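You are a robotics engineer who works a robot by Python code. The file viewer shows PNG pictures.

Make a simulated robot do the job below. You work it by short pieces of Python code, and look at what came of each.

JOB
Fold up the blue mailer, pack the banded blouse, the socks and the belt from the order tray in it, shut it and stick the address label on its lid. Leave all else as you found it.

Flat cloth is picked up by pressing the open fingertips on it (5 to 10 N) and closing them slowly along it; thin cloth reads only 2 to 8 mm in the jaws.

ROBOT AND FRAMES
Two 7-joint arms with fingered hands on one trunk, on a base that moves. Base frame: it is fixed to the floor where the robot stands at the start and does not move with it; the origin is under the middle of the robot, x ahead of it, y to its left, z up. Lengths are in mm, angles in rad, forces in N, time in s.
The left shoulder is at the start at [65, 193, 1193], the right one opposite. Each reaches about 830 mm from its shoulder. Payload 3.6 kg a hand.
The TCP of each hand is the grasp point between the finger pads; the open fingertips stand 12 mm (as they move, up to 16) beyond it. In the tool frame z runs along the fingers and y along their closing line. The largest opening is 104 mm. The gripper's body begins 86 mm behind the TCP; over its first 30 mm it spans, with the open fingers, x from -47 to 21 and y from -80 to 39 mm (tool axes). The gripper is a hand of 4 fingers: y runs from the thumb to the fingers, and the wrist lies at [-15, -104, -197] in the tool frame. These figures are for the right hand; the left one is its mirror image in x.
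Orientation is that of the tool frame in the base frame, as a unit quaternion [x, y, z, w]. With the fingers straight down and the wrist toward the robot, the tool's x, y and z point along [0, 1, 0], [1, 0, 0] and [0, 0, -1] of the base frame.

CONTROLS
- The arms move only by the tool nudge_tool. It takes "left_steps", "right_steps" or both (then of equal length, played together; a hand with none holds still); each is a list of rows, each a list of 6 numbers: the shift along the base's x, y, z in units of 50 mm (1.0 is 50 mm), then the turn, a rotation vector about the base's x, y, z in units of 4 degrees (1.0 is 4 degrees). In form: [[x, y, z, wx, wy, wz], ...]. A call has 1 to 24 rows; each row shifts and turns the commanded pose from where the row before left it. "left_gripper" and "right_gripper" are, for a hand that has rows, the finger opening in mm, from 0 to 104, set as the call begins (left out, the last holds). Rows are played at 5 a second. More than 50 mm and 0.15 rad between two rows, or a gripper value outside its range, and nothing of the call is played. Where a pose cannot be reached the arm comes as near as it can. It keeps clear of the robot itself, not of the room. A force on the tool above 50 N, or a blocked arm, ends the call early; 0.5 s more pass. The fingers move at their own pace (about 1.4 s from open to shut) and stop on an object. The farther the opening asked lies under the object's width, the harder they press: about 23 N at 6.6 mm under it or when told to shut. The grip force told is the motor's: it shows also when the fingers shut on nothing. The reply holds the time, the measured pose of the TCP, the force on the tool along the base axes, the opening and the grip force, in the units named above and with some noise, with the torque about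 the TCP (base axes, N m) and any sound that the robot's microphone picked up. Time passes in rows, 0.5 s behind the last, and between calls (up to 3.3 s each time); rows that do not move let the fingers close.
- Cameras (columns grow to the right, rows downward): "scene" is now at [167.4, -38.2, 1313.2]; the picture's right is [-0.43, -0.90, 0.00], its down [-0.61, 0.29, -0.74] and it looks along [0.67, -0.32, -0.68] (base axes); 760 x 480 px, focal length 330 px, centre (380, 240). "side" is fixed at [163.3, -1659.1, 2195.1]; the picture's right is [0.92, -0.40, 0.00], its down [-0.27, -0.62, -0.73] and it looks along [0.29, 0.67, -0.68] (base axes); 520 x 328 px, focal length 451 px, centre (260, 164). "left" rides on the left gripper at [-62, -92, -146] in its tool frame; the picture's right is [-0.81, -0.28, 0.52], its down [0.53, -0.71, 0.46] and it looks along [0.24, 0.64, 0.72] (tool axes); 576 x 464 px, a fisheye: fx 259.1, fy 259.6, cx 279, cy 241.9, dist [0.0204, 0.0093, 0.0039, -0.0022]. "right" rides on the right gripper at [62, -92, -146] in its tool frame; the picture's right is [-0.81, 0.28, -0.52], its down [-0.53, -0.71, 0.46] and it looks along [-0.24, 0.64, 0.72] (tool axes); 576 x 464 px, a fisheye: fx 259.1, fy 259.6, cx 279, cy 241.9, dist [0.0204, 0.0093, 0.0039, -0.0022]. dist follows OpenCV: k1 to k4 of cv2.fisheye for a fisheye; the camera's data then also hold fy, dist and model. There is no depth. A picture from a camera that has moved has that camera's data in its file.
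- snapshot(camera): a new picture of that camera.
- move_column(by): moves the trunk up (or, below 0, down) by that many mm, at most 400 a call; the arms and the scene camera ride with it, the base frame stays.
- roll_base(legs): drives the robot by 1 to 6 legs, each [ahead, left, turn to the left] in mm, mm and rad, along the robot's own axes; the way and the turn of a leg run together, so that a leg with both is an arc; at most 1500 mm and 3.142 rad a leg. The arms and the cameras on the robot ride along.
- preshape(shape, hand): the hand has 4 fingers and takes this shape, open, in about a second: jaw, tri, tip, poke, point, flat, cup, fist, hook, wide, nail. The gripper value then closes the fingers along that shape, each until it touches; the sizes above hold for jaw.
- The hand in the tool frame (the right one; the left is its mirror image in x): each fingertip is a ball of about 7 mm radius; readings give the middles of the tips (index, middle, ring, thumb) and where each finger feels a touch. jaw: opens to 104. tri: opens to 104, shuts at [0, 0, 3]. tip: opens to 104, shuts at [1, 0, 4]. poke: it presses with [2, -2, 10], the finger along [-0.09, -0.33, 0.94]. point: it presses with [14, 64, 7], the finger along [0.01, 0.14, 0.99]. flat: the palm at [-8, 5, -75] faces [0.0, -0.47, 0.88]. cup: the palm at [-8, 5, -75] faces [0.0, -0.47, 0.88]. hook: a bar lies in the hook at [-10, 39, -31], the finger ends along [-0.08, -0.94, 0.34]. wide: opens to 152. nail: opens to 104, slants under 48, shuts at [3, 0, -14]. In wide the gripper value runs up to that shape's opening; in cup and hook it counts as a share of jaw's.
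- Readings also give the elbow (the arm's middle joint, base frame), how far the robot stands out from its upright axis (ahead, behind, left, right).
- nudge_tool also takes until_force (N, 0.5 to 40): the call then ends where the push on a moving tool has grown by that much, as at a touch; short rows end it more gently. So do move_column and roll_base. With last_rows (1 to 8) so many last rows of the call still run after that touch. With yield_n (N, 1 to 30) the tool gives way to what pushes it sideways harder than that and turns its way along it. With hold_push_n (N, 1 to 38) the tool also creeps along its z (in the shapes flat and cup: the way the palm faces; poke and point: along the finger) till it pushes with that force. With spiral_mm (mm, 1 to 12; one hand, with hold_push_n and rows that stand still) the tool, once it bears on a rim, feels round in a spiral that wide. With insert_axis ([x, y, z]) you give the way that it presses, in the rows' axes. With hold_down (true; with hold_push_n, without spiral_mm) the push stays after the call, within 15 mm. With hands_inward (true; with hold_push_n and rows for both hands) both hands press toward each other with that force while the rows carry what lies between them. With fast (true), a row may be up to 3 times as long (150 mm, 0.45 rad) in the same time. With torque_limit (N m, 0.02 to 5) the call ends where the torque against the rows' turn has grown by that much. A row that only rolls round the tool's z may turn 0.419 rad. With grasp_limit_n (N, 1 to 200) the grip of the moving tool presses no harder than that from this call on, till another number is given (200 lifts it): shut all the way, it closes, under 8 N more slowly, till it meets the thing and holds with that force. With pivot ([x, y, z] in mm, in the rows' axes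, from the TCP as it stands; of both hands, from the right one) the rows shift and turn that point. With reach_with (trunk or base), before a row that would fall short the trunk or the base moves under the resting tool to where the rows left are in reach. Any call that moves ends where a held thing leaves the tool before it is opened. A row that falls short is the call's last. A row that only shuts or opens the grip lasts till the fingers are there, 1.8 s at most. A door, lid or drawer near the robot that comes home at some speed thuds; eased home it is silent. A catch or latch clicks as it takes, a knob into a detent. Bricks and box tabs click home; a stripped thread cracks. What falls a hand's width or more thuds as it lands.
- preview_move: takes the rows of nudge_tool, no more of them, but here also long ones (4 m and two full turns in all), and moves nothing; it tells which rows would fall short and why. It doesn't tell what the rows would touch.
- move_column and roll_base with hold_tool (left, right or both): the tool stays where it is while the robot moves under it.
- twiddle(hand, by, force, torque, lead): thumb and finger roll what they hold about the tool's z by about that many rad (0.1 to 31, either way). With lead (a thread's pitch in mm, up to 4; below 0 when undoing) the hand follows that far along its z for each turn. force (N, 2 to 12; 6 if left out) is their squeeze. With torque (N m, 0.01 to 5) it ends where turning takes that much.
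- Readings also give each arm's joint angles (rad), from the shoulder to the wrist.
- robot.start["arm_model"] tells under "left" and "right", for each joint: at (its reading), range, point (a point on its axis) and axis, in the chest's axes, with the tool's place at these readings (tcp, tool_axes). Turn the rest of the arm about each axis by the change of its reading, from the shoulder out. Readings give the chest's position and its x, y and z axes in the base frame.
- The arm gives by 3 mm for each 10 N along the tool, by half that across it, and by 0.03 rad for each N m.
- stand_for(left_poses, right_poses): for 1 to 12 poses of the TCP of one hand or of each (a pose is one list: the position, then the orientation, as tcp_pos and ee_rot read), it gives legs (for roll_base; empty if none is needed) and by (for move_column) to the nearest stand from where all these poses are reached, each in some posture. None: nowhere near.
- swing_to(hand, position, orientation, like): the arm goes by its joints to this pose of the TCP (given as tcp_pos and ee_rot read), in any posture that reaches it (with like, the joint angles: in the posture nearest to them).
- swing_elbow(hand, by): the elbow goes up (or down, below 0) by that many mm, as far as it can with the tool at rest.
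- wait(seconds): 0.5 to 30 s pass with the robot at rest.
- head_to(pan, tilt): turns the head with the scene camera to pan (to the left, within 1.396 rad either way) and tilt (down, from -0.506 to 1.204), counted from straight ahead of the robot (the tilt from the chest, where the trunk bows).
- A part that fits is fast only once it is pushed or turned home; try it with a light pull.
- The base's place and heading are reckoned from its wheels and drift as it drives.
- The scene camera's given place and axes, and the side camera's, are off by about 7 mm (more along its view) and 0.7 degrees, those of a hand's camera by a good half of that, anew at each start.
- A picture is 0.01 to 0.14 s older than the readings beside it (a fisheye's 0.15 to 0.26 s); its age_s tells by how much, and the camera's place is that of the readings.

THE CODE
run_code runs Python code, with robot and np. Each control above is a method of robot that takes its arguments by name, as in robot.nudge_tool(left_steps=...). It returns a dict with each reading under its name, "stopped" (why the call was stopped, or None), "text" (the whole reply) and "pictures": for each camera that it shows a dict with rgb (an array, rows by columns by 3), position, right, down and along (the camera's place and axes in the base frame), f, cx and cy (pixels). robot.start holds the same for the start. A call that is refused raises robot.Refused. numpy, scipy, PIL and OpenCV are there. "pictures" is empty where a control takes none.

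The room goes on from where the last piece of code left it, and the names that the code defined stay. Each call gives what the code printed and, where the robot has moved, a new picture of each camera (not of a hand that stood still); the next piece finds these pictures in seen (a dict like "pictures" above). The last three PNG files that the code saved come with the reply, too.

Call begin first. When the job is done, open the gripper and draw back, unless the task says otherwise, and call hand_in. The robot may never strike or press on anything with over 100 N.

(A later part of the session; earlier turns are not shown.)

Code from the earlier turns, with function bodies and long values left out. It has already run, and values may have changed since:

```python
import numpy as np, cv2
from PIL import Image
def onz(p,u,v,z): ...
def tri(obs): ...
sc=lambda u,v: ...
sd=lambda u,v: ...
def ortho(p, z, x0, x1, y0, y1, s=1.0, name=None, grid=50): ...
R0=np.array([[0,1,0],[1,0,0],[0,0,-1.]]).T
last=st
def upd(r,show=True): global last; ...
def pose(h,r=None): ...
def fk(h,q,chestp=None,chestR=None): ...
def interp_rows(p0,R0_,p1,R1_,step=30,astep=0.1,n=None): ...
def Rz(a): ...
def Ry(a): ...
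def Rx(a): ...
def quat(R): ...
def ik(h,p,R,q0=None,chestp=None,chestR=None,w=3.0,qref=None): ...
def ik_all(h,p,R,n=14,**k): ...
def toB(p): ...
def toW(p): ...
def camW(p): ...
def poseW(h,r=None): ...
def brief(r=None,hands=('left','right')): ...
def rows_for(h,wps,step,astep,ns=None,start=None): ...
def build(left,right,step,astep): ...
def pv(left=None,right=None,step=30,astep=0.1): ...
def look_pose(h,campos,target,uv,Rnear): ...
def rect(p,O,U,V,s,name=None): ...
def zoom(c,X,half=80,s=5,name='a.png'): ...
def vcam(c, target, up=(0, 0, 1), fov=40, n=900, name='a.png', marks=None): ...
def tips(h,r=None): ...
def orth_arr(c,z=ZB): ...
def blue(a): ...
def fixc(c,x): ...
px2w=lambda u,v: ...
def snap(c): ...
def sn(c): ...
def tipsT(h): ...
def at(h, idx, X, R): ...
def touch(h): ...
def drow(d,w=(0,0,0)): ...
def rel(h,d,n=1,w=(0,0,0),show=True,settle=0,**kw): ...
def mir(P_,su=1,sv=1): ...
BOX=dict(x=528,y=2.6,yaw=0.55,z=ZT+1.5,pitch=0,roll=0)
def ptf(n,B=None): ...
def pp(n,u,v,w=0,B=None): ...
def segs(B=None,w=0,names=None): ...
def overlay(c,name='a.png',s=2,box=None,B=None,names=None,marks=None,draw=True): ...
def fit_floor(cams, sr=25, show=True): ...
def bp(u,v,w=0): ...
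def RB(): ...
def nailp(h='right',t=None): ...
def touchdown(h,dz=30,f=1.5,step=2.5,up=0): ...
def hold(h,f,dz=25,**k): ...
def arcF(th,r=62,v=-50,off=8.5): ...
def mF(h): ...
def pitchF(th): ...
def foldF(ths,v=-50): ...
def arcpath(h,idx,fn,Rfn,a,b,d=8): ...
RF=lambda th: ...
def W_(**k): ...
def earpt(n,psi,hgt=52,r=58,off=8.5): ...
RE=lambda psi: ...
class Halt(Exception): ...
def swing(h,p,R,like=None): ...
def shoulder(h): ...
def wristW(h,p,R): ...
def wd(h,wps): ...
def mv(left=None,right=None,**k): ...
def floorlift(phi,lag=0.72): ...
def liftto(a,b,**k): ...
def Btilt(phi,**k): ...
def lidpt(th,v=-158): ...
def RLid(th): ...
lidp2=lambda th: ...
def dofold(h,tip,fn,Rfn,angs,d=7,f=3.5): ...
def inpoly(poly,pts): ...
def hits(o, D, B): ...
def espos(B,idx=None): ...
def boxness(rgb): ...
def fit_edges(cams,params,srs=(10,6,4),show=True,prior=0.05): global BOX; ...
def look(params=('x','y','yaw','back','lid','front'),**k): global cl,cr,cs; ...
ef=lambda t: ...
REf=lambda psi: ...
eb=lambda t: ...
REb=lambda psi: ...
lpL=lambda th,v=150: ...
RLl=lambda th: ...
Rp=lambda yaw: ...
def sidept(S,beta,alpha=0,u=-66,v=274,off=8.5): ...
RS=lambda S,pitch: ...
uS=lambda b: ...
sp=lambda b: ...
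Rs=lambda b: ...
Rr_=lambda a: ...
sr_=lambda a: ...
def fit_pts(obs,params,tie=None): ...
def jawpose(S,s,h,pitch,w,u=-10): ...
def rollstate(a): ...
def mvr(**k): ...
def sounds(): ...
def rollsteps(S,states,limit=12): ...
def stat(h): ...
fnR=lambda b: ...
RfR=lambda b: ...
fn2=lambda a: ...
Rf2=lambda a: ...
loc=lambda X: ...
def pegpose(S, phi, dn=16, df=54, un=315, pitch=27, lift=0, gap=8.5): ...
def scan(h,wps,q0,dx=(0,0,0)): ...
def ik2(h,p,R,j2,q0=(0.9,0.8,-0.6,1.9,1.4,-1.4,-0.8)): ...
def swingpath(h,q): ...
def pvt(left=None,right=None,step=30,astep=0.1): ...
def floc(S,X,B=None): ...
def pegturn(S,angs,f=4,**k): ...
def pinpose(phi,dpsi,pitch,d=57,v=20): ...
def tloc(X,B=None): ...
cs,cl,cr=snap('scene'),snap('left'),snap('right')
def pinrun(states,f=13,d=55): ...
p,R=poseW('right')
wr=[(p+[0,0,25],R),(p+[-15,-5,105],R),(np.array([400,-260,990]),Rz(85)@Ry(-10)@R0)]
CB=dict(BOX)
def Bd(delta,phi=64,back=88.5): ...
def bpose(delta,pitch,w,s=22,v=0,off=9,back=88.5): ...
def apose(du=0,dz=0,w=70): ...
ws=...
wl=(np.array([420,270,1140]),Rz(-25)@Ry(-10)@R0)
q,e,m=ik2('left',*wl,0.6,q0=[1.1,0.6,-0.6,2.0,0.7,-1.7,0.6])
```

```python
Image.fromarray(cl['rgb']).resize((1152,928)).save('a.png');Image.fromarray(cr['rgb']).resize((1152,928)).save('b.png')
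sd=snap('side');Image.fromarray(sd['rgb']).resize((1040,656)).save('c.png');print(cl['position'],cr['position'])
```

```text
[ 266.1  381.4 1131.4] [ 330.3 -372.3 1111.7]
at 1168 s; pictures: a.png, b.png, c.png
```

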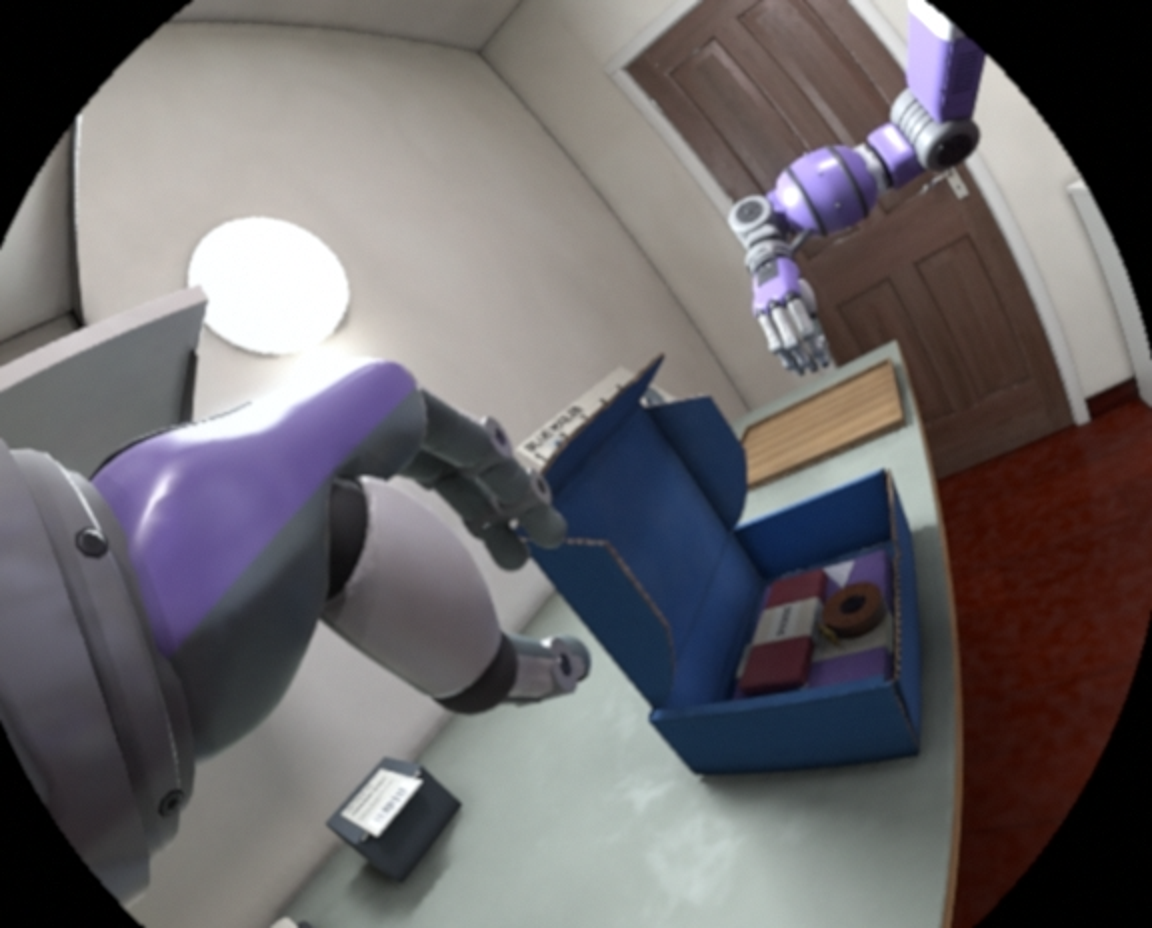

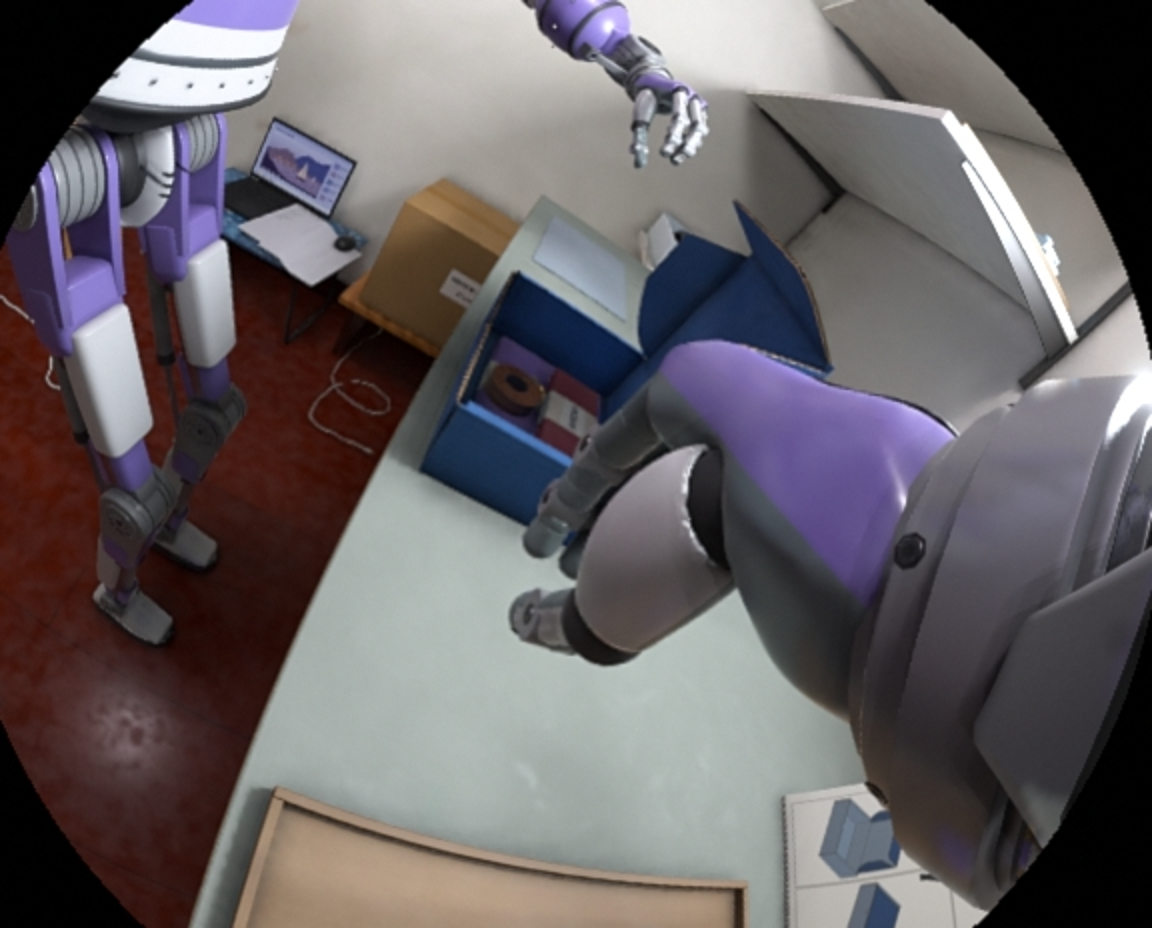

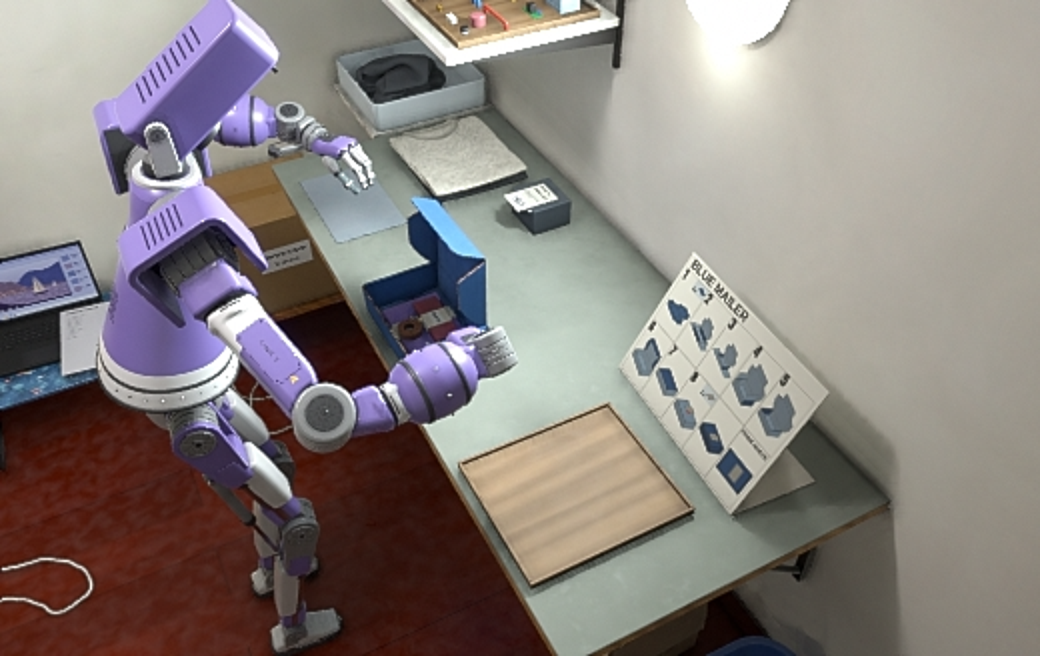

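```python
print('shelf front right (lower)',tri([(cl,207/2,303/2),(cr,943/2,121/2)]))
print('with side',tri([(cl,207/2,303/2),(cr,943/2,121/2),(sd,448/2,66/2)]))
print('shelf back right',tri([(cr,1072/2,343/2),(sd,618/2,26/2)]))
```

```text
shelf front right (lower) (array([ 612.3,  216.9, 1347.5]), [2.7, 2.7])
with side (array([ 611.1,  214.6, 1344.5]), [3.4, 4.4, 4.5])
shelf back right (array([1007.2,  204.5, 1346.9]), [3.2, 3.2])
at 1168 s; pictures: none, as the robot has not moved
```

```python
w=(np.array([360,290,1060]),poseW('left')[1]);pvt(left=w);mv(left=w,step=20,show=False)
wl=(np.array([400,290,1110]),Rz(-30)@Ry(-8)@R0)
q,e,m=ik2('left',*wl,0.6,q0=[1.1,0.6,-0.6,2.0,0.7,-1.7,0.6]);print(q,e,m);swingpath('left',q)
swing('left',*wl,like=q)
CB.update(front=88,back=88.5,lid=-0.5,dustL=86,dustR=85)
w1=bpose(97,-5,100);w1u=(w1[0]+[0,0,85],w1[1])
wps=[(np.array([480,200,1150]),Rz(-15)@R0),w1u,w1]+[bpose(d,-5,100) for d in (90,75,60,45,33)];print([w[0].round() for w in wps],wd('left',wps));pvt(left=wps)
```

```text
[ 0.5  0.6  0.2  2.2  1.  -1.7 -0.1] 5.137591852823062e-13 0.2658138450887315
[ 360.  291. 1061.] [  -4.  536. 1217.]
[ 464.  335. 1144.] [  -3.  522. 1178.]
[ 506.  397. 1173.] [  10.  503. 1140.]
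[ 505.  409. 1148.] [  36.  479. 1108.]
[ 469.  358. 1116.] [  71.  450. 1083.]
[ 400.  290. 1110.] [ 113.  417. 1070.]
left [ 400.6  291.  1109. ] [0.403, 1.011, 0.009, 2.25, 1.176, -1.325, 0.12] None
[array([ 480,  200, 1150]), array([ 503.,   49., 1141.]), array([ 503.,   49., 1056.]), array([ 485.,   48., 1059.]), array([ 445.,   47., 1056.]), array([ 408.,   45., 1043.]), array([ 375.,   44., 1021.]), array([354.,  43., 997.])] [374. 443. 443. 426. 392. 361. 339. 328.]
at 1172 s; pictures: scene, left, side
```

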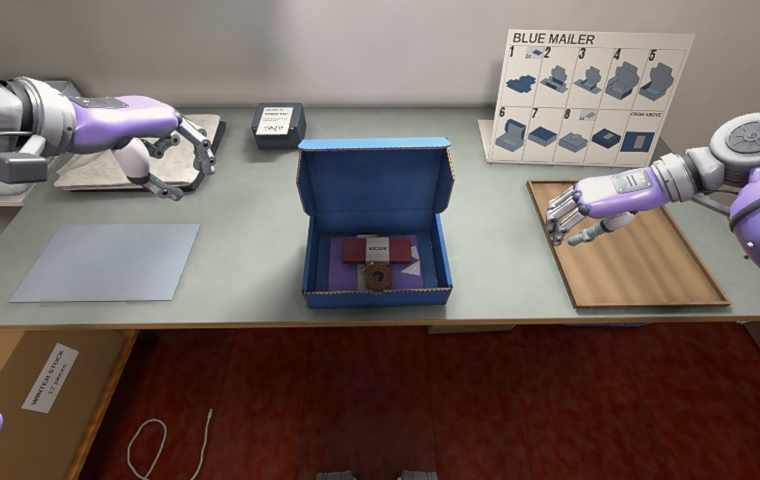

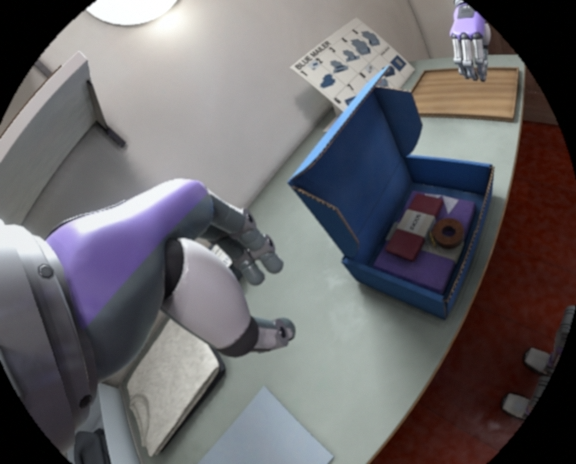

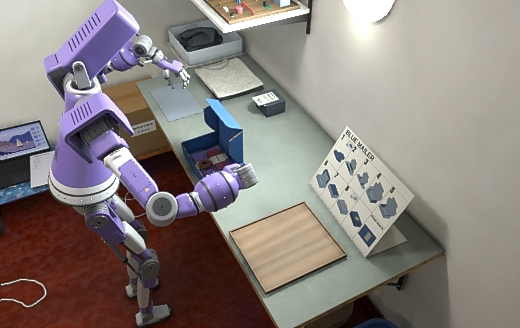

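```python
w1=bpose(93.5,-5,100);w1u=(w1[0]+[0,0,85],w1[1])
mv(left=[wps[0],w1u],step=22,show=False,lg=100)
mv(left=w1,step=8,show=False,until_force=1.5,settle=1);print(last['stopped'],touch('left'),last['left_joint angles'])
assert not last['stopped']
def lidrun(ds,pitch=-5,w=100,f=3.5,**k):
    for a,b in zip(ds[:-1],ds[1:]):
        n=int(np.ceil(abs(b-a)/3))
        mvr(left=[bpose(t,pitch,w,**k) for t in np.linspace(a,b,n+1)[1:]],step=12,show=False,settle=2,until_force=f)
        print(b,last['stopped'],mF('left'),touch('left'),sounds())
        if last['stopped']: raise Halt('force')
lidrun([93.5,78,62])
BOX.update(back=88.5,lid=29.5,front=88);look(('x','y','yaw','lid'))
overlay(cr,'a.png',s=4,box=(190,80,430,280));overlay(cs,'b.png',s=3,box=(250,80,520,340))
```

```text
None [None, None, [26.3, -3.9, -32.0], None] [1.283, 0.323, -1.136, 1.728, 0.635, -1.689, 1.154]
78 None [ 1.  -0.   0.5] [[-8.2, 41.2, 7.6], None, None, None] []
62 None [ 1.5 -0.2  1.1] [[-8.7, 42.6, 8.0], None, None, None] []
{'x': 420.4, 'y': 45.2, 'yaw': 0.4, 'lid': 23.5} n 673 med 0.71
at 1185 s; pictures: scene, left, side, a.png, b.png
```

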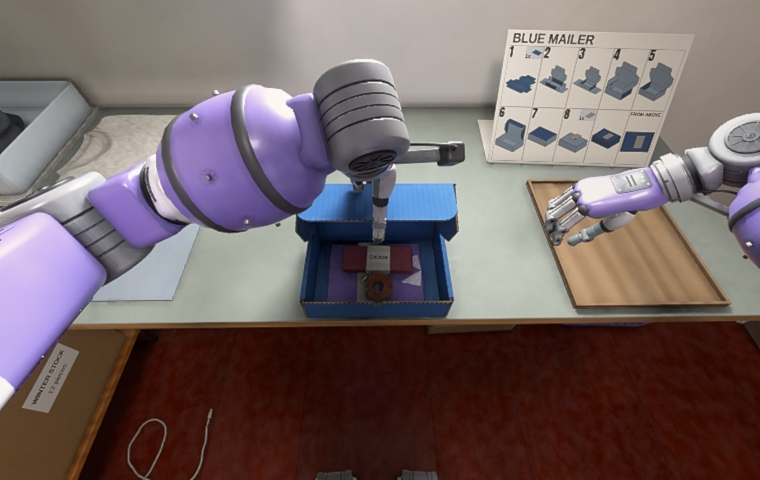

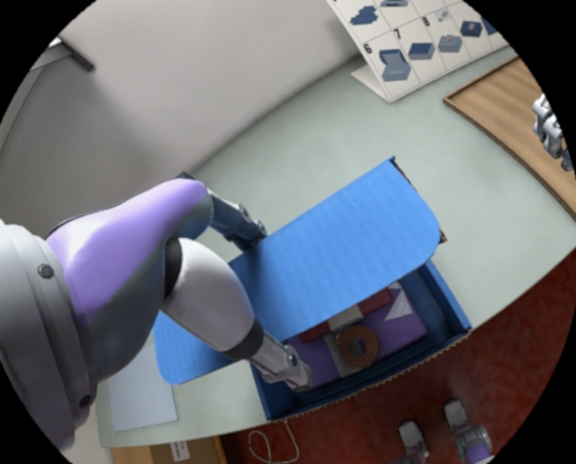

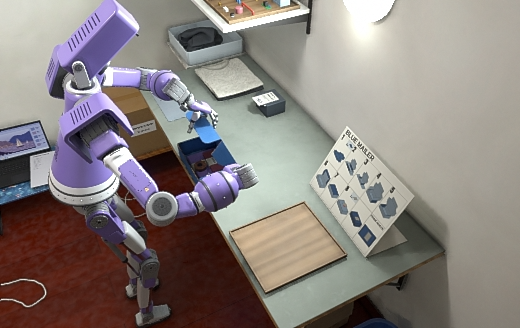

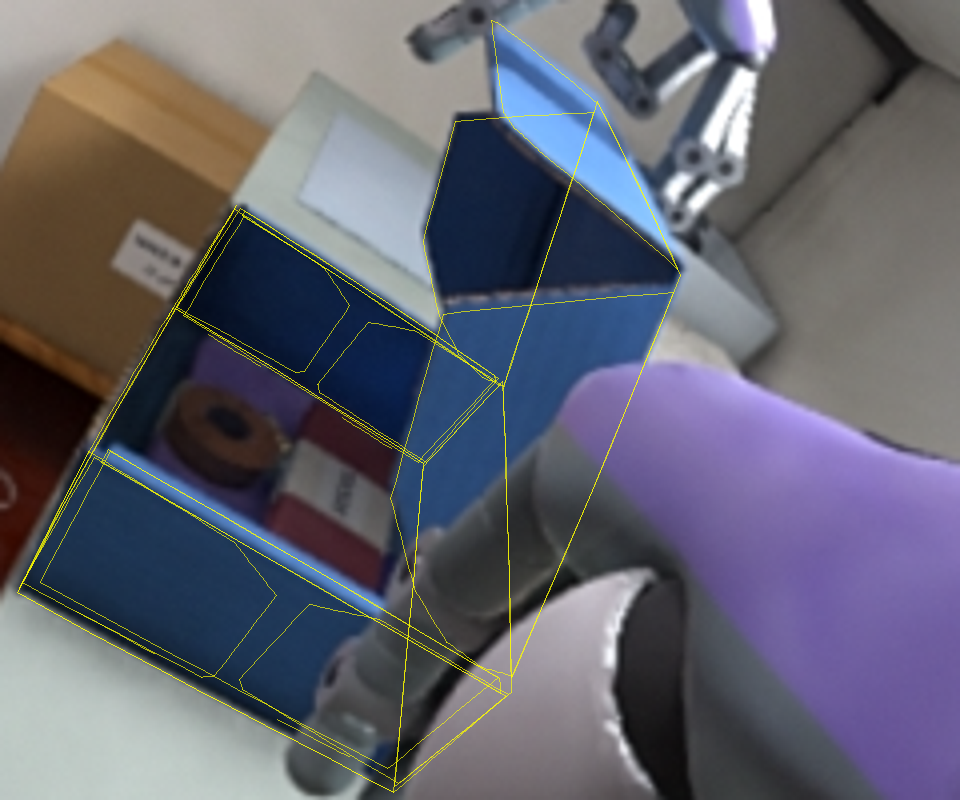

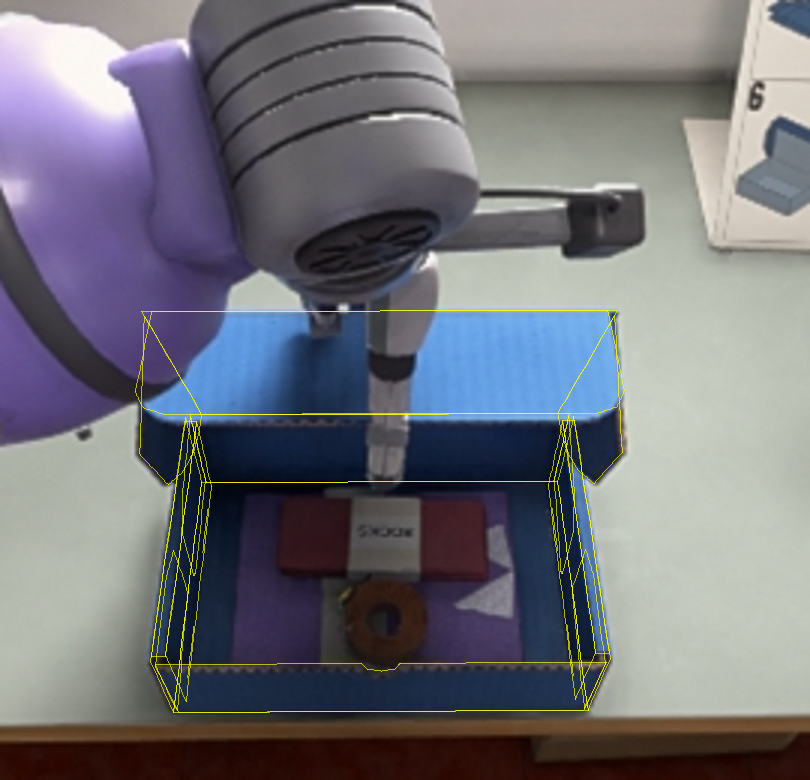

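```python
fit_edges([cs,cl,cr],['x','y','yaw','lid','tuck'])
def lloc(X,B=None):
    R,t=ptf('lid',B);l=(np.array(X)-t)@R;l[...,0]=339-l[...,0];return l
print(lloc(tips('left'))[:2],tloc(tips('left'))[3])
CB.update({k:BOX[k] for k in ('x','y','yaw')});dl=180-BOX['back']-BOX['lid'];print(dl)
def sq(delta,phi,d=42,wt=9,s=22,v=0,off=9,back=88.5):
    B=Bd(delta,phi,back);F=pp('lid',339-s,v,-off,B);T=pp('tuck',339+d,v,-wt,B)
    e=(F-T)@Rz(CB['yaw']);pitch=np.degrees(np.arctan2(e[2],e[0]));w=np.linalg.norm(e)-14.3
    R=Rz(CB['yaw'])@Ry(-pitch)@R0
    return (F-R@np.array([0,w/2+7,4]),R),w,pitch
ST=[dict(delta=dl,phi=64,d=100,wt=22),dict(delta=dl,phi=64,d=86,wt=22),dict(delta=dl,phi=64,d=72,wt=20),dict(delta=dl,phi=64,d=58,wt=16),dict(delta=dl,phi=64,d=44,wt=11),dict(delta=dl,phi=85,d=42)]
for s_ in ST:
    w,o,pi_=sq(**s_);print(w[0].round(),round(o),round(pi_),wd('left',w))
for d_ in (55,45,33): w,o,pi_=sq(d_,85);print(d_,w[0].round(),round(o),round(pi_),wd('left',w))
pv(left=[sq(**s_)[0] for s_ in ST]+[sq(d_,85)[0] for d_ in (55,45,33)])
```

```text
{'x': 420.4, 'y': 45.3, 'yaw': 0.4, 'lid': 23.4, 'tuck': 68.6} n 674 med 0.56
[[ 25.   -5.4  -3.5]
 [ 28.2  11.2 -12.9]] [92.8 -0.6  9. ]
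68.08195432638693
[ 407.   45. 1069.] 109 -22 [412.]
[ 414.   45. 1068.] 96 -24 [426.]
[ 421.   45. 1067.] 82 -26 [439.]
[ 428.   45. 1064.] 68 -27 [449.]
[ 435.   45. 1061.] 53 -28 [458.]
[ 434.   45. 1053.] 47 -13 [406.]
55 [ 401.   45. 1031.] 47 0 [343.]
45 [ 380.   45. 1010.] 47 10 [314.]
33 [359.  45. 980.] 47 22 [309.]
every row is in reach
at 1185 s; pictures: scene, side
```

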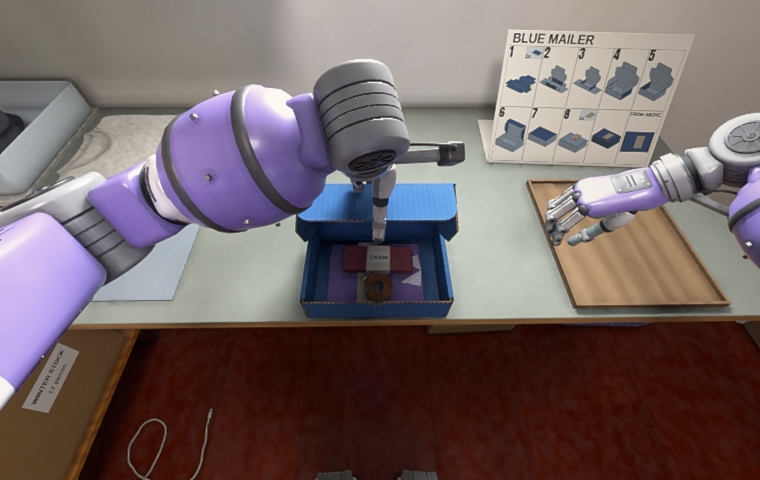

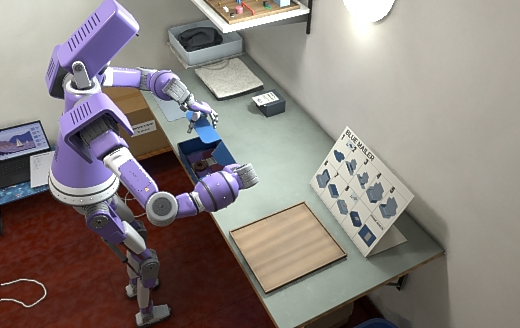

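```python
print(tipsT('left'),last['left_grip_width'])
def sqgo(st,f=6):
    w,o,pi_=sq(**st);o=min(o,100)
    mvr(left=w,step=8,astep=0.07,show=False,until_force=f)
    if last['stopped']: print(last['stopped'],mF('left'),touch('left'));raise Halt('force')
    if abs(o-sqgo.o)>=3: rel('left',[0,0,0],2,show=False,left_gripper=float(o));sqgo.o=o
    rel('left',[0,0,0],2,show=False)
    print({k:round(v) for k,v in st.items()},'w',last['left_grip_width'],'gf',last['left_grip_force'],mF('left'),touch('left'),sounds())
sqgo.o=100
ST[0]=dict(delta=dl,phi=64,d=91,wt=22)
for s_ in ST: sqgo(s_)
BOX.update(tuck=83);look(('x','y','yaw','lid','tuck'))
print(lloc(tips('left'))[:2],tloc(tips('left'))[3])
overlay(cr,'a.png',s=4,box=(190,70,430,280))
```

```text
[[ -7.7  48.4   5.5]
 [  8.6  58.7   4.1]
 [ 24.7  -6.9 -55.5]
 [  0.  -57.3   2.4]] 95.5
{'delta': 68, 'phi': 64, 'd': 91, 'wt': 22} w 95.5 gf 0.0 [ 0.5 -0.4 -0.6] [[-8.0, 45.0, 9.0], None, None, None] []
{'delta': 68, 'phi': 64, 'd': 86, 'wt': 22} w 95.3 gf 0.1 [0.5 0.  0.4] [None, [9.0, 49.9, 7.0], None, None] []
{'delta': 68, 'phi': 64, 'd': 72, 'wt': 20} w 80.0 gf 1.5 [ 1.1 -0.2  0. ] [[-9.3, 42.7, 6.9], [9.2, 43.5, 7.0], None, [-0.4, -41.0, 1.4]] []
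{'delta': 68, 'phi': 64, 'd': 58, 'wt': 16} w 69.3 gf 7.1 [0.5 0.1 0.1] [[-9.1, 38.0, 5.2], [8.2, 38.5, 4.7], None, [-0.2, -37.2, -1.3]] []
{'delta': 68, 'phi': 64, 'd': 44, 'wt': 11} w 62.7 gf 23.1 [ 0.1 -0.2 -0.1] [[-9.1, 37.1, 3.6], [8.4, 37.6, 3.7], None, [-1.2, -33.3, 0.2]] []
{'delta': 68, 'phi': 85, 'd': 42} w 53.1 gf 23.1 [0.5 0.2 0. ] [[-8.7, 32.6, 4.0], [8.7, 32.7, 2.6], None, [-0.4, -30.0, -1.4]] []
{'x': 371.4, 'y': 45.5, 'yaw': -1.6, 'lid': 8.3, 'tuck': 94.0} n 280 med 1.54
[[ 32.5  -5.6 -24.8]
 [ 32.3  12.6 -25.5]] [43.6  0.7  5.6]
at 1201 s; pictures: scene, left, side, a.png
```

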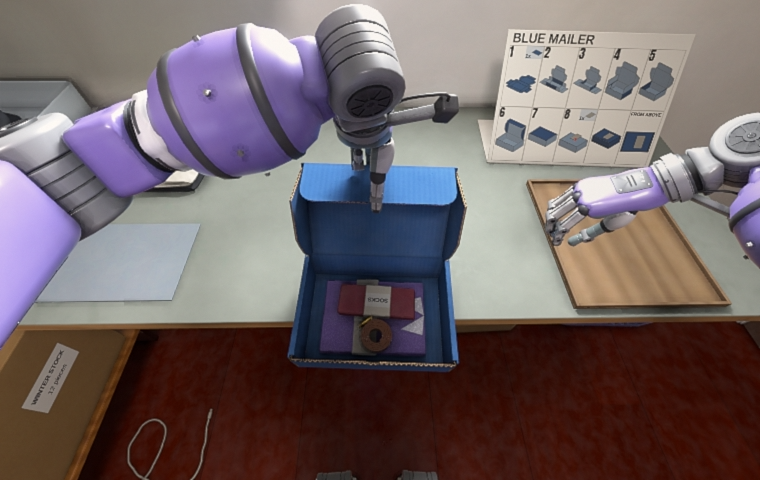

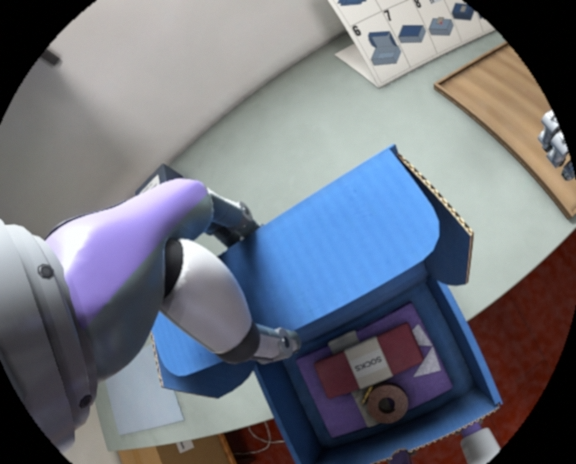

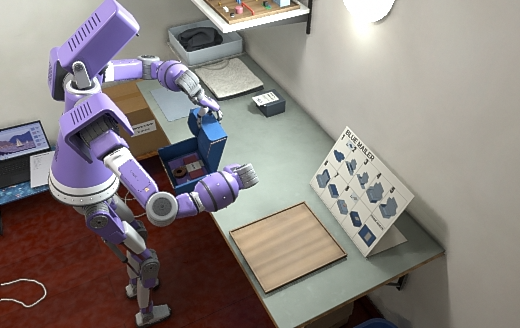

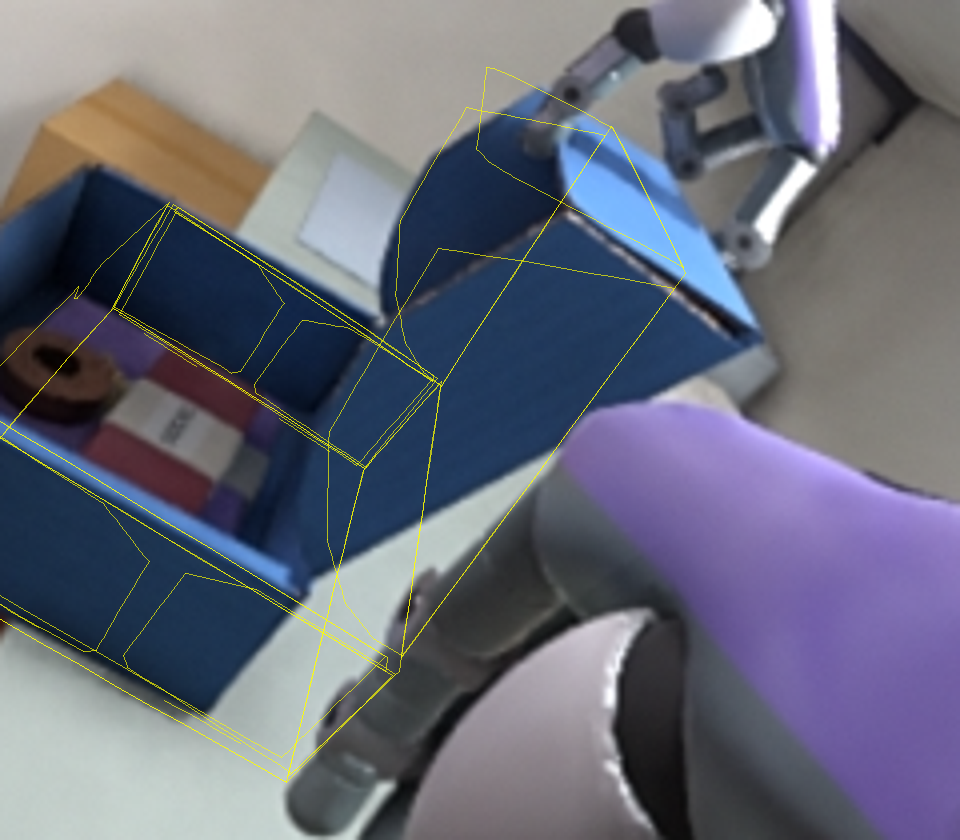

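```python
best=None
for x0 in (310,325,340,355):
  for l0 in (-25,-15,-5):
    BOX.update(x=x0,y=45,yaw=-1,back=88.5,lid=l0,tuck=105,pitch=0)
    fit_edges([cs,cl,cr],['x','y','yaw','lid','tuck'])
print(tips('left'))
Image.fromarray(cs['rgb']).crop((250,120,520,400)).resize((1080,1120),Image.BICUBIC).save('a.png')
Image.fromarray(cl['rgb']).resize((1152,928),Image.BICUBIC).save('b.png')
Image.fromarray(cr['rgb']).crop((130,50,430,300)).resize((1200,1000),Image.BICUBIC).save('c.png')
```

```text
{'x': 327.3, 'y': 46.7, 'yaw': -1.9, 'lid': -20.0, 'tuck': 97.4} n 637 med 1.0
{'x': 327.2, 'y': 46.8, 'yaw': -2.0, 'lid': -16.6, 'tuck': 106.8} n 610 med 1.05
{'x': 327.3, 'y': 46.6, 'yaw': -1.9, 'lid': -1.1, 'tuck': 109.9} n 440 med 0.96
{'x': 327.2, 'y': 46.7, 'yaw': -1.9, 'lid': -20.0, 'tuck': 92.4} n 633 med 1.01
{'x': 327.3, 'y': 46.7, 'yaw': -1.9, 'lid': -20.0, 'tuck': 98.0} n 640 med 1.03
{'x': 327.1, 'y': 46.6, 'yaw': -2.0, 'lid': -16.3, 'tuck': 92.8} n 574 med 1.0
{'x': 327.3, 'y': 46.6, 'yaw': -1.9, 'lid': -20.1, 'tuck': 86.6} n 607 med 1.0
{'x': 327.2, 'y': 46.7, 'yaw': -1.9, 'lid': -20.0, 'tuck': 101.5} n 636 med 1.03
{'x': 327.3, 'y': 46.7, 'yaw': -1.9, 'lid': -19.9, 'tuck': 96.5} n 635 med 1.03
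{'x': 341.4, 'y': 46.2, 'yaw': -1.6, 'lid': -13.6, 'tuck': 77.6} n 543 med 1.0
{'x': 341.4, 'y': 46.2, 'yaw': -1.7, 'lid': -13.7, 'tuck': 92.7} n 572 med 1.02
{'x': 341.3, 'y': 46.3, 'yaw': -1.6, 'lid': -13.6, 'tuck': 104.4} n 578 med 1.05
[[ 470.    37.1 1041.2]
 [ 471.3   55.4 1041.5]
 [ 444.    71.6 1118.5]
 [ 400.    45.4 1056.9]]
at 1201 s; pictures: a.png, b.png, c.png
```

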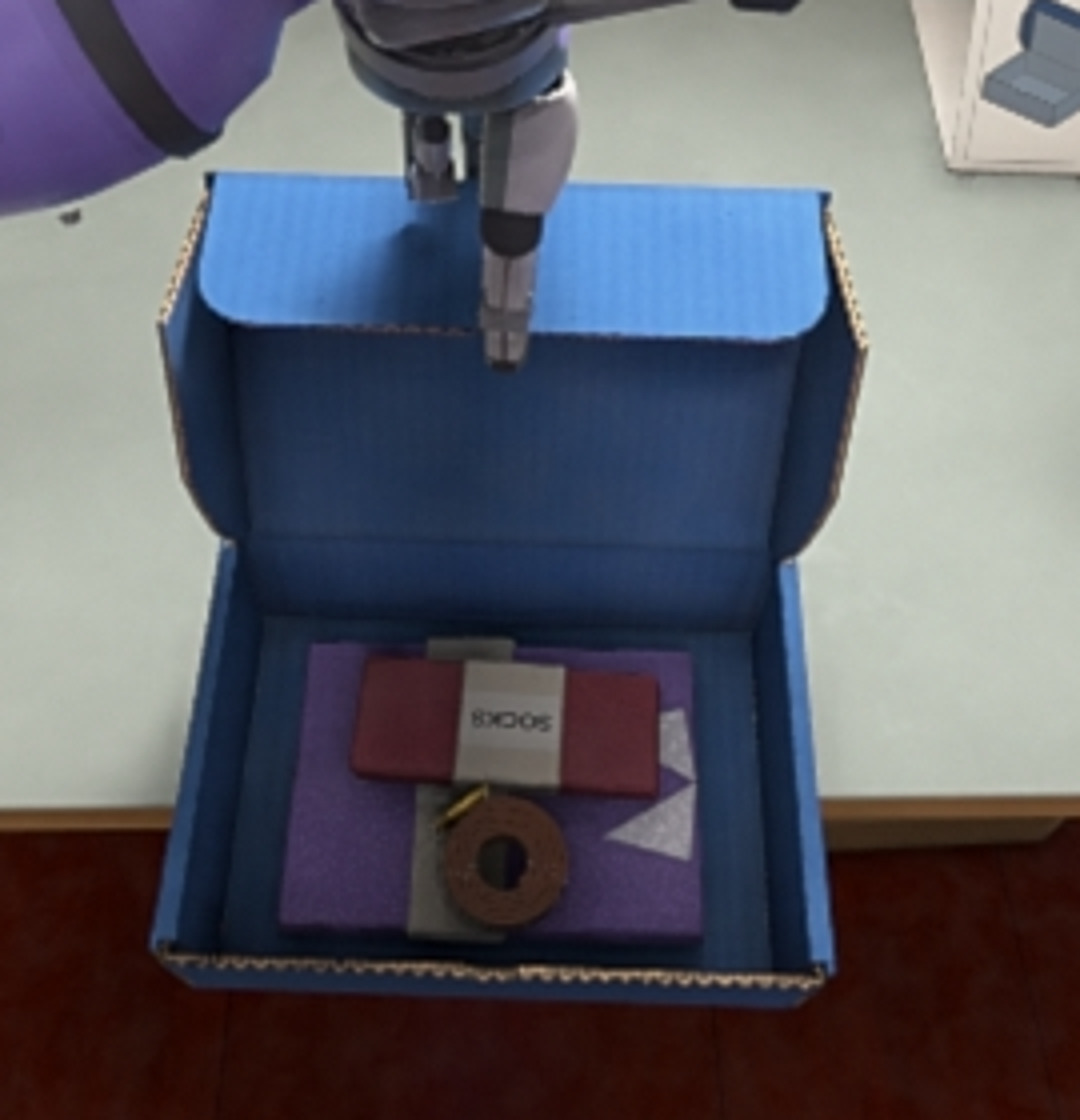

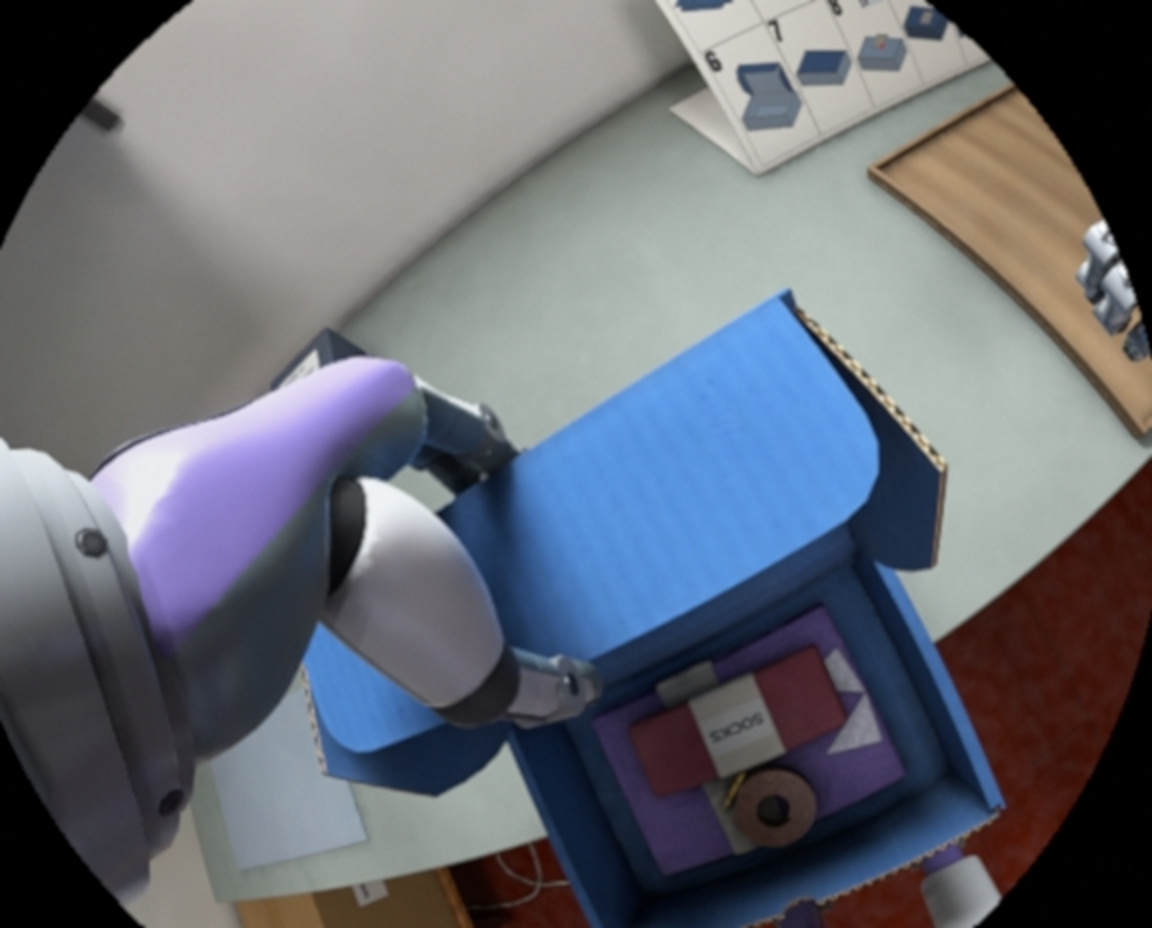

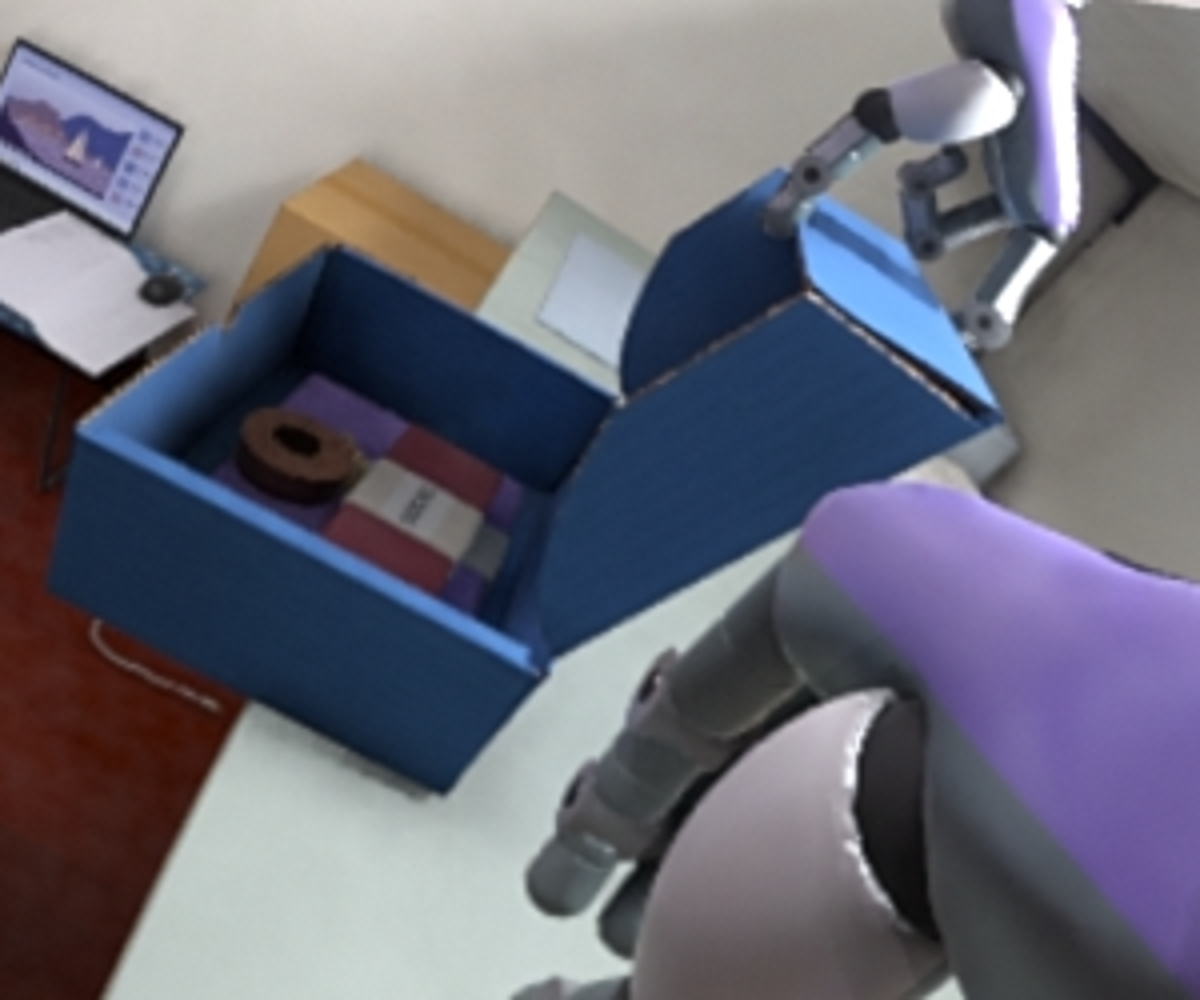

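```python
BOX.update(x=327.2,y=46.7,yaw=-1.9,lid=-20,tuck=108)
p,R=poseW('left')
pvt(left=(p+[115,0,0],R))
r=rel('left',[40,0,0],8,show=False,settle=1,until_force=5);print(r['stopped'],mF('left'),touch('left'),r['left_grip_width'],r['left_grip_force'])
cs,cl,cr=snap('scene'),snap('left'),snap('right')
B0=dict(BOX)
for x0 in (335,350,365):
    BOX.update(B0);BOX.update(x=x0);fit_edges([cs,cl,cr],['x','y','yaw','lid'])
Image.fromarray(cr['rgb']).crop((130,50,430,300)).resize((1200,1000),Image.BICUBIC).save('c.png')
```

```text
None [-0.5  0.   0.8] [[-9.4, 32.8, 3.4], [9.0, 32.0, 2.7], None, [0.1, -30.5, -1.3]] 52.2 20.2
{'x': 363.6, 'y': 47.0, 'yaw': -2.0, 'lid': -5.6} n 466 med 1.05
{'x': 363.6, 'y': 47.3, 'yaw': -1.9, 'lid': -22.3} n 601 med 1.07
{'x': 363.7, 'y': 47.3, 'yaw': -1.9, 'lid': -22.3} n 601 med 1.05
at 1203 s; pictures: scene, left, side, c.png
```

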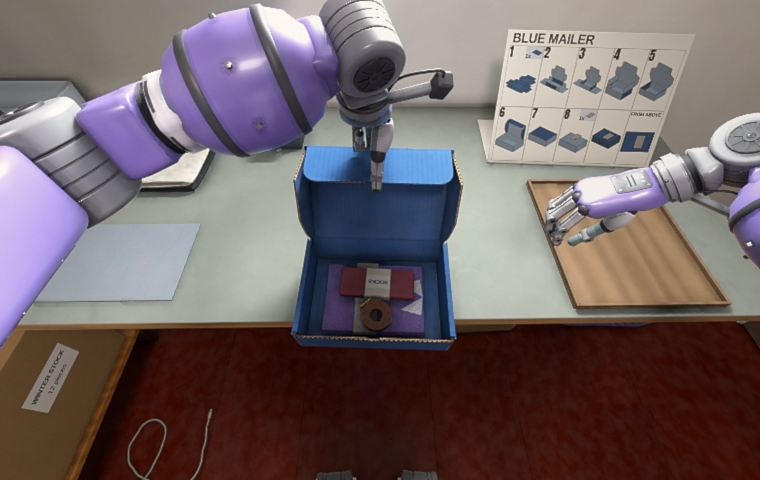

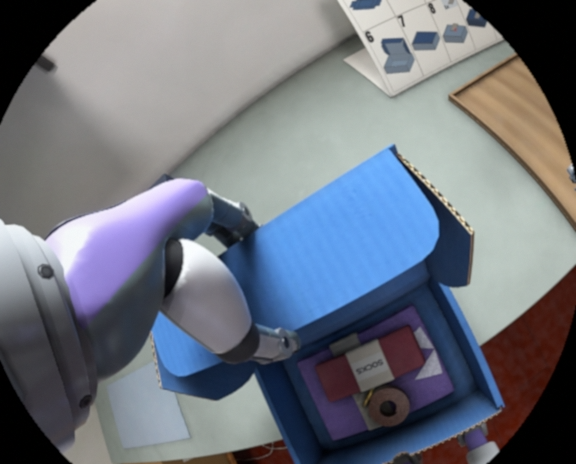

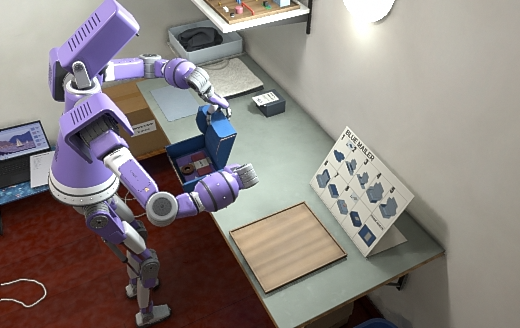

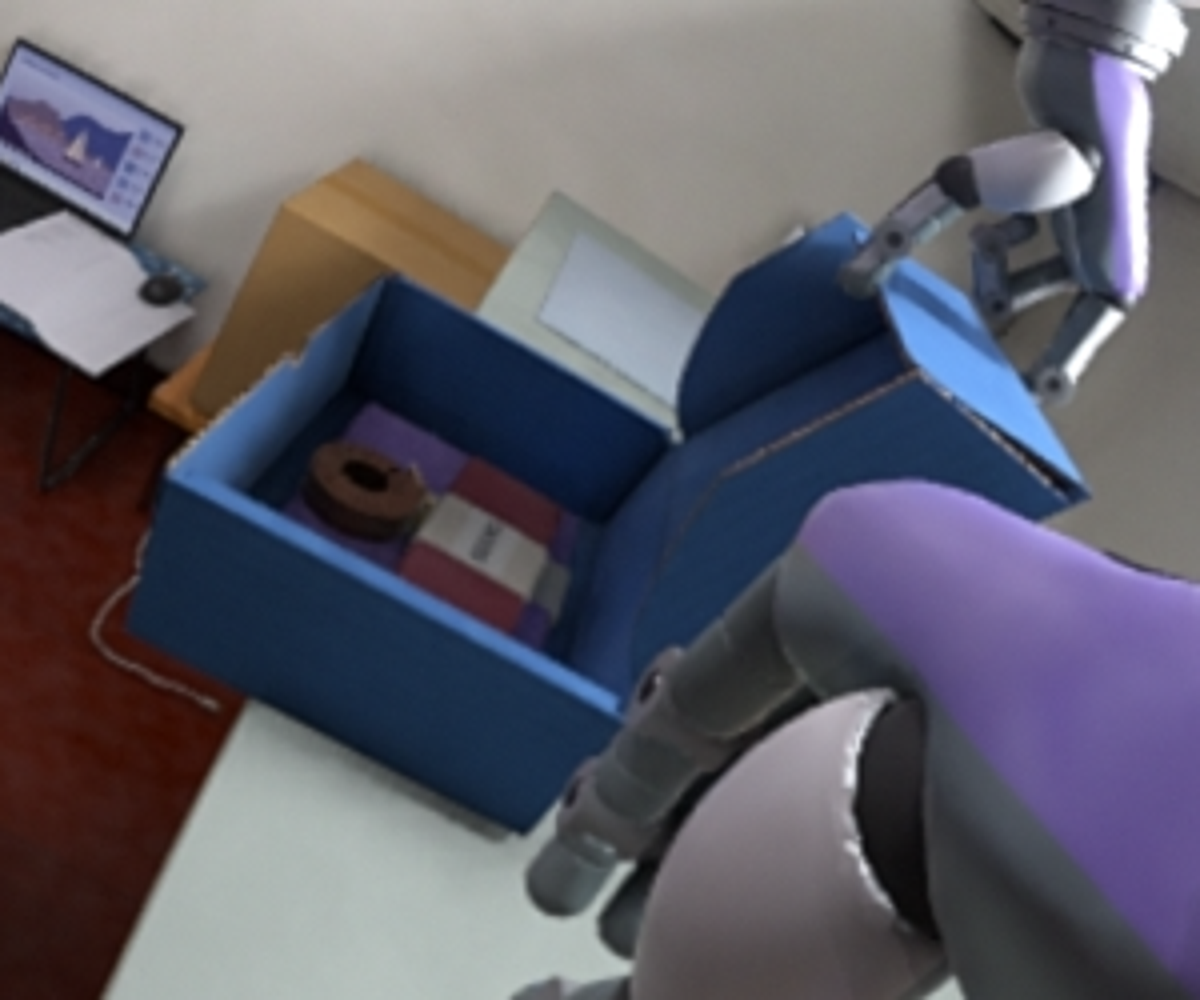

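```python
p,R=poseW('left');Ft=tips('left')[:2].mean(0);print(Ft)
W=[]
for t in np.linspace(0,1,13)[1:]:
    a=20*t;Rr=Ry(-a)
    dz=153*(np.cos(np.radians(21-a))-np.cos(np.radians(21)))
    W.append((Ft+[42*t,0,dz]+Rr@(p-Ft),Rr@R))
print(wd('left',W));pvt(left=W,step=8)
mvr(left=W,step=8,show=False,settle=2,until_force=5);print(last['stopped'],mF('left'),touch('left'),last['left_grip_width'],last['left_grip_force'])
cs,cl,cr=snap('scene'),snap('left'),snap('right')
B0=dict(BOX)
for x0 in (435,450,462):
    BOX.update(B0);BOX.update(x=x0,lid=-2);fit_edges([cs,cl,cr],['x','y','yaw','lid'])
overlay(cs,'b.png',s=3,box=(250,80,520,340))
```

```text
[ 509.2   46.1 1043. ]
[439. 436. 434. 431. 429. 427. 425. 424. 422. 421. 420. 419.]
None [-0.4  0.2 -0.1] [[-10.4, 36.0, -23.9], [9.1, 29.4, 2.6], None, [0.3, -29.5, -1.1]] 50.9 15.2
{'x': 423.4, 'y': 46.7, 'yaw': -2.5, 'lid': -13.1} n 501 med 1.36
{'x': 424.1, 'y': 46.5, 'yaw': -2.4, 'lid': -17.6} n 444 med 1.03
{'x': 428.7, 'y': 46.4, 'yaw': -2.4, 'lid': -14.8} n 380 med 1.34
at 1206 s; pictures: scene, left, side, b.png
```

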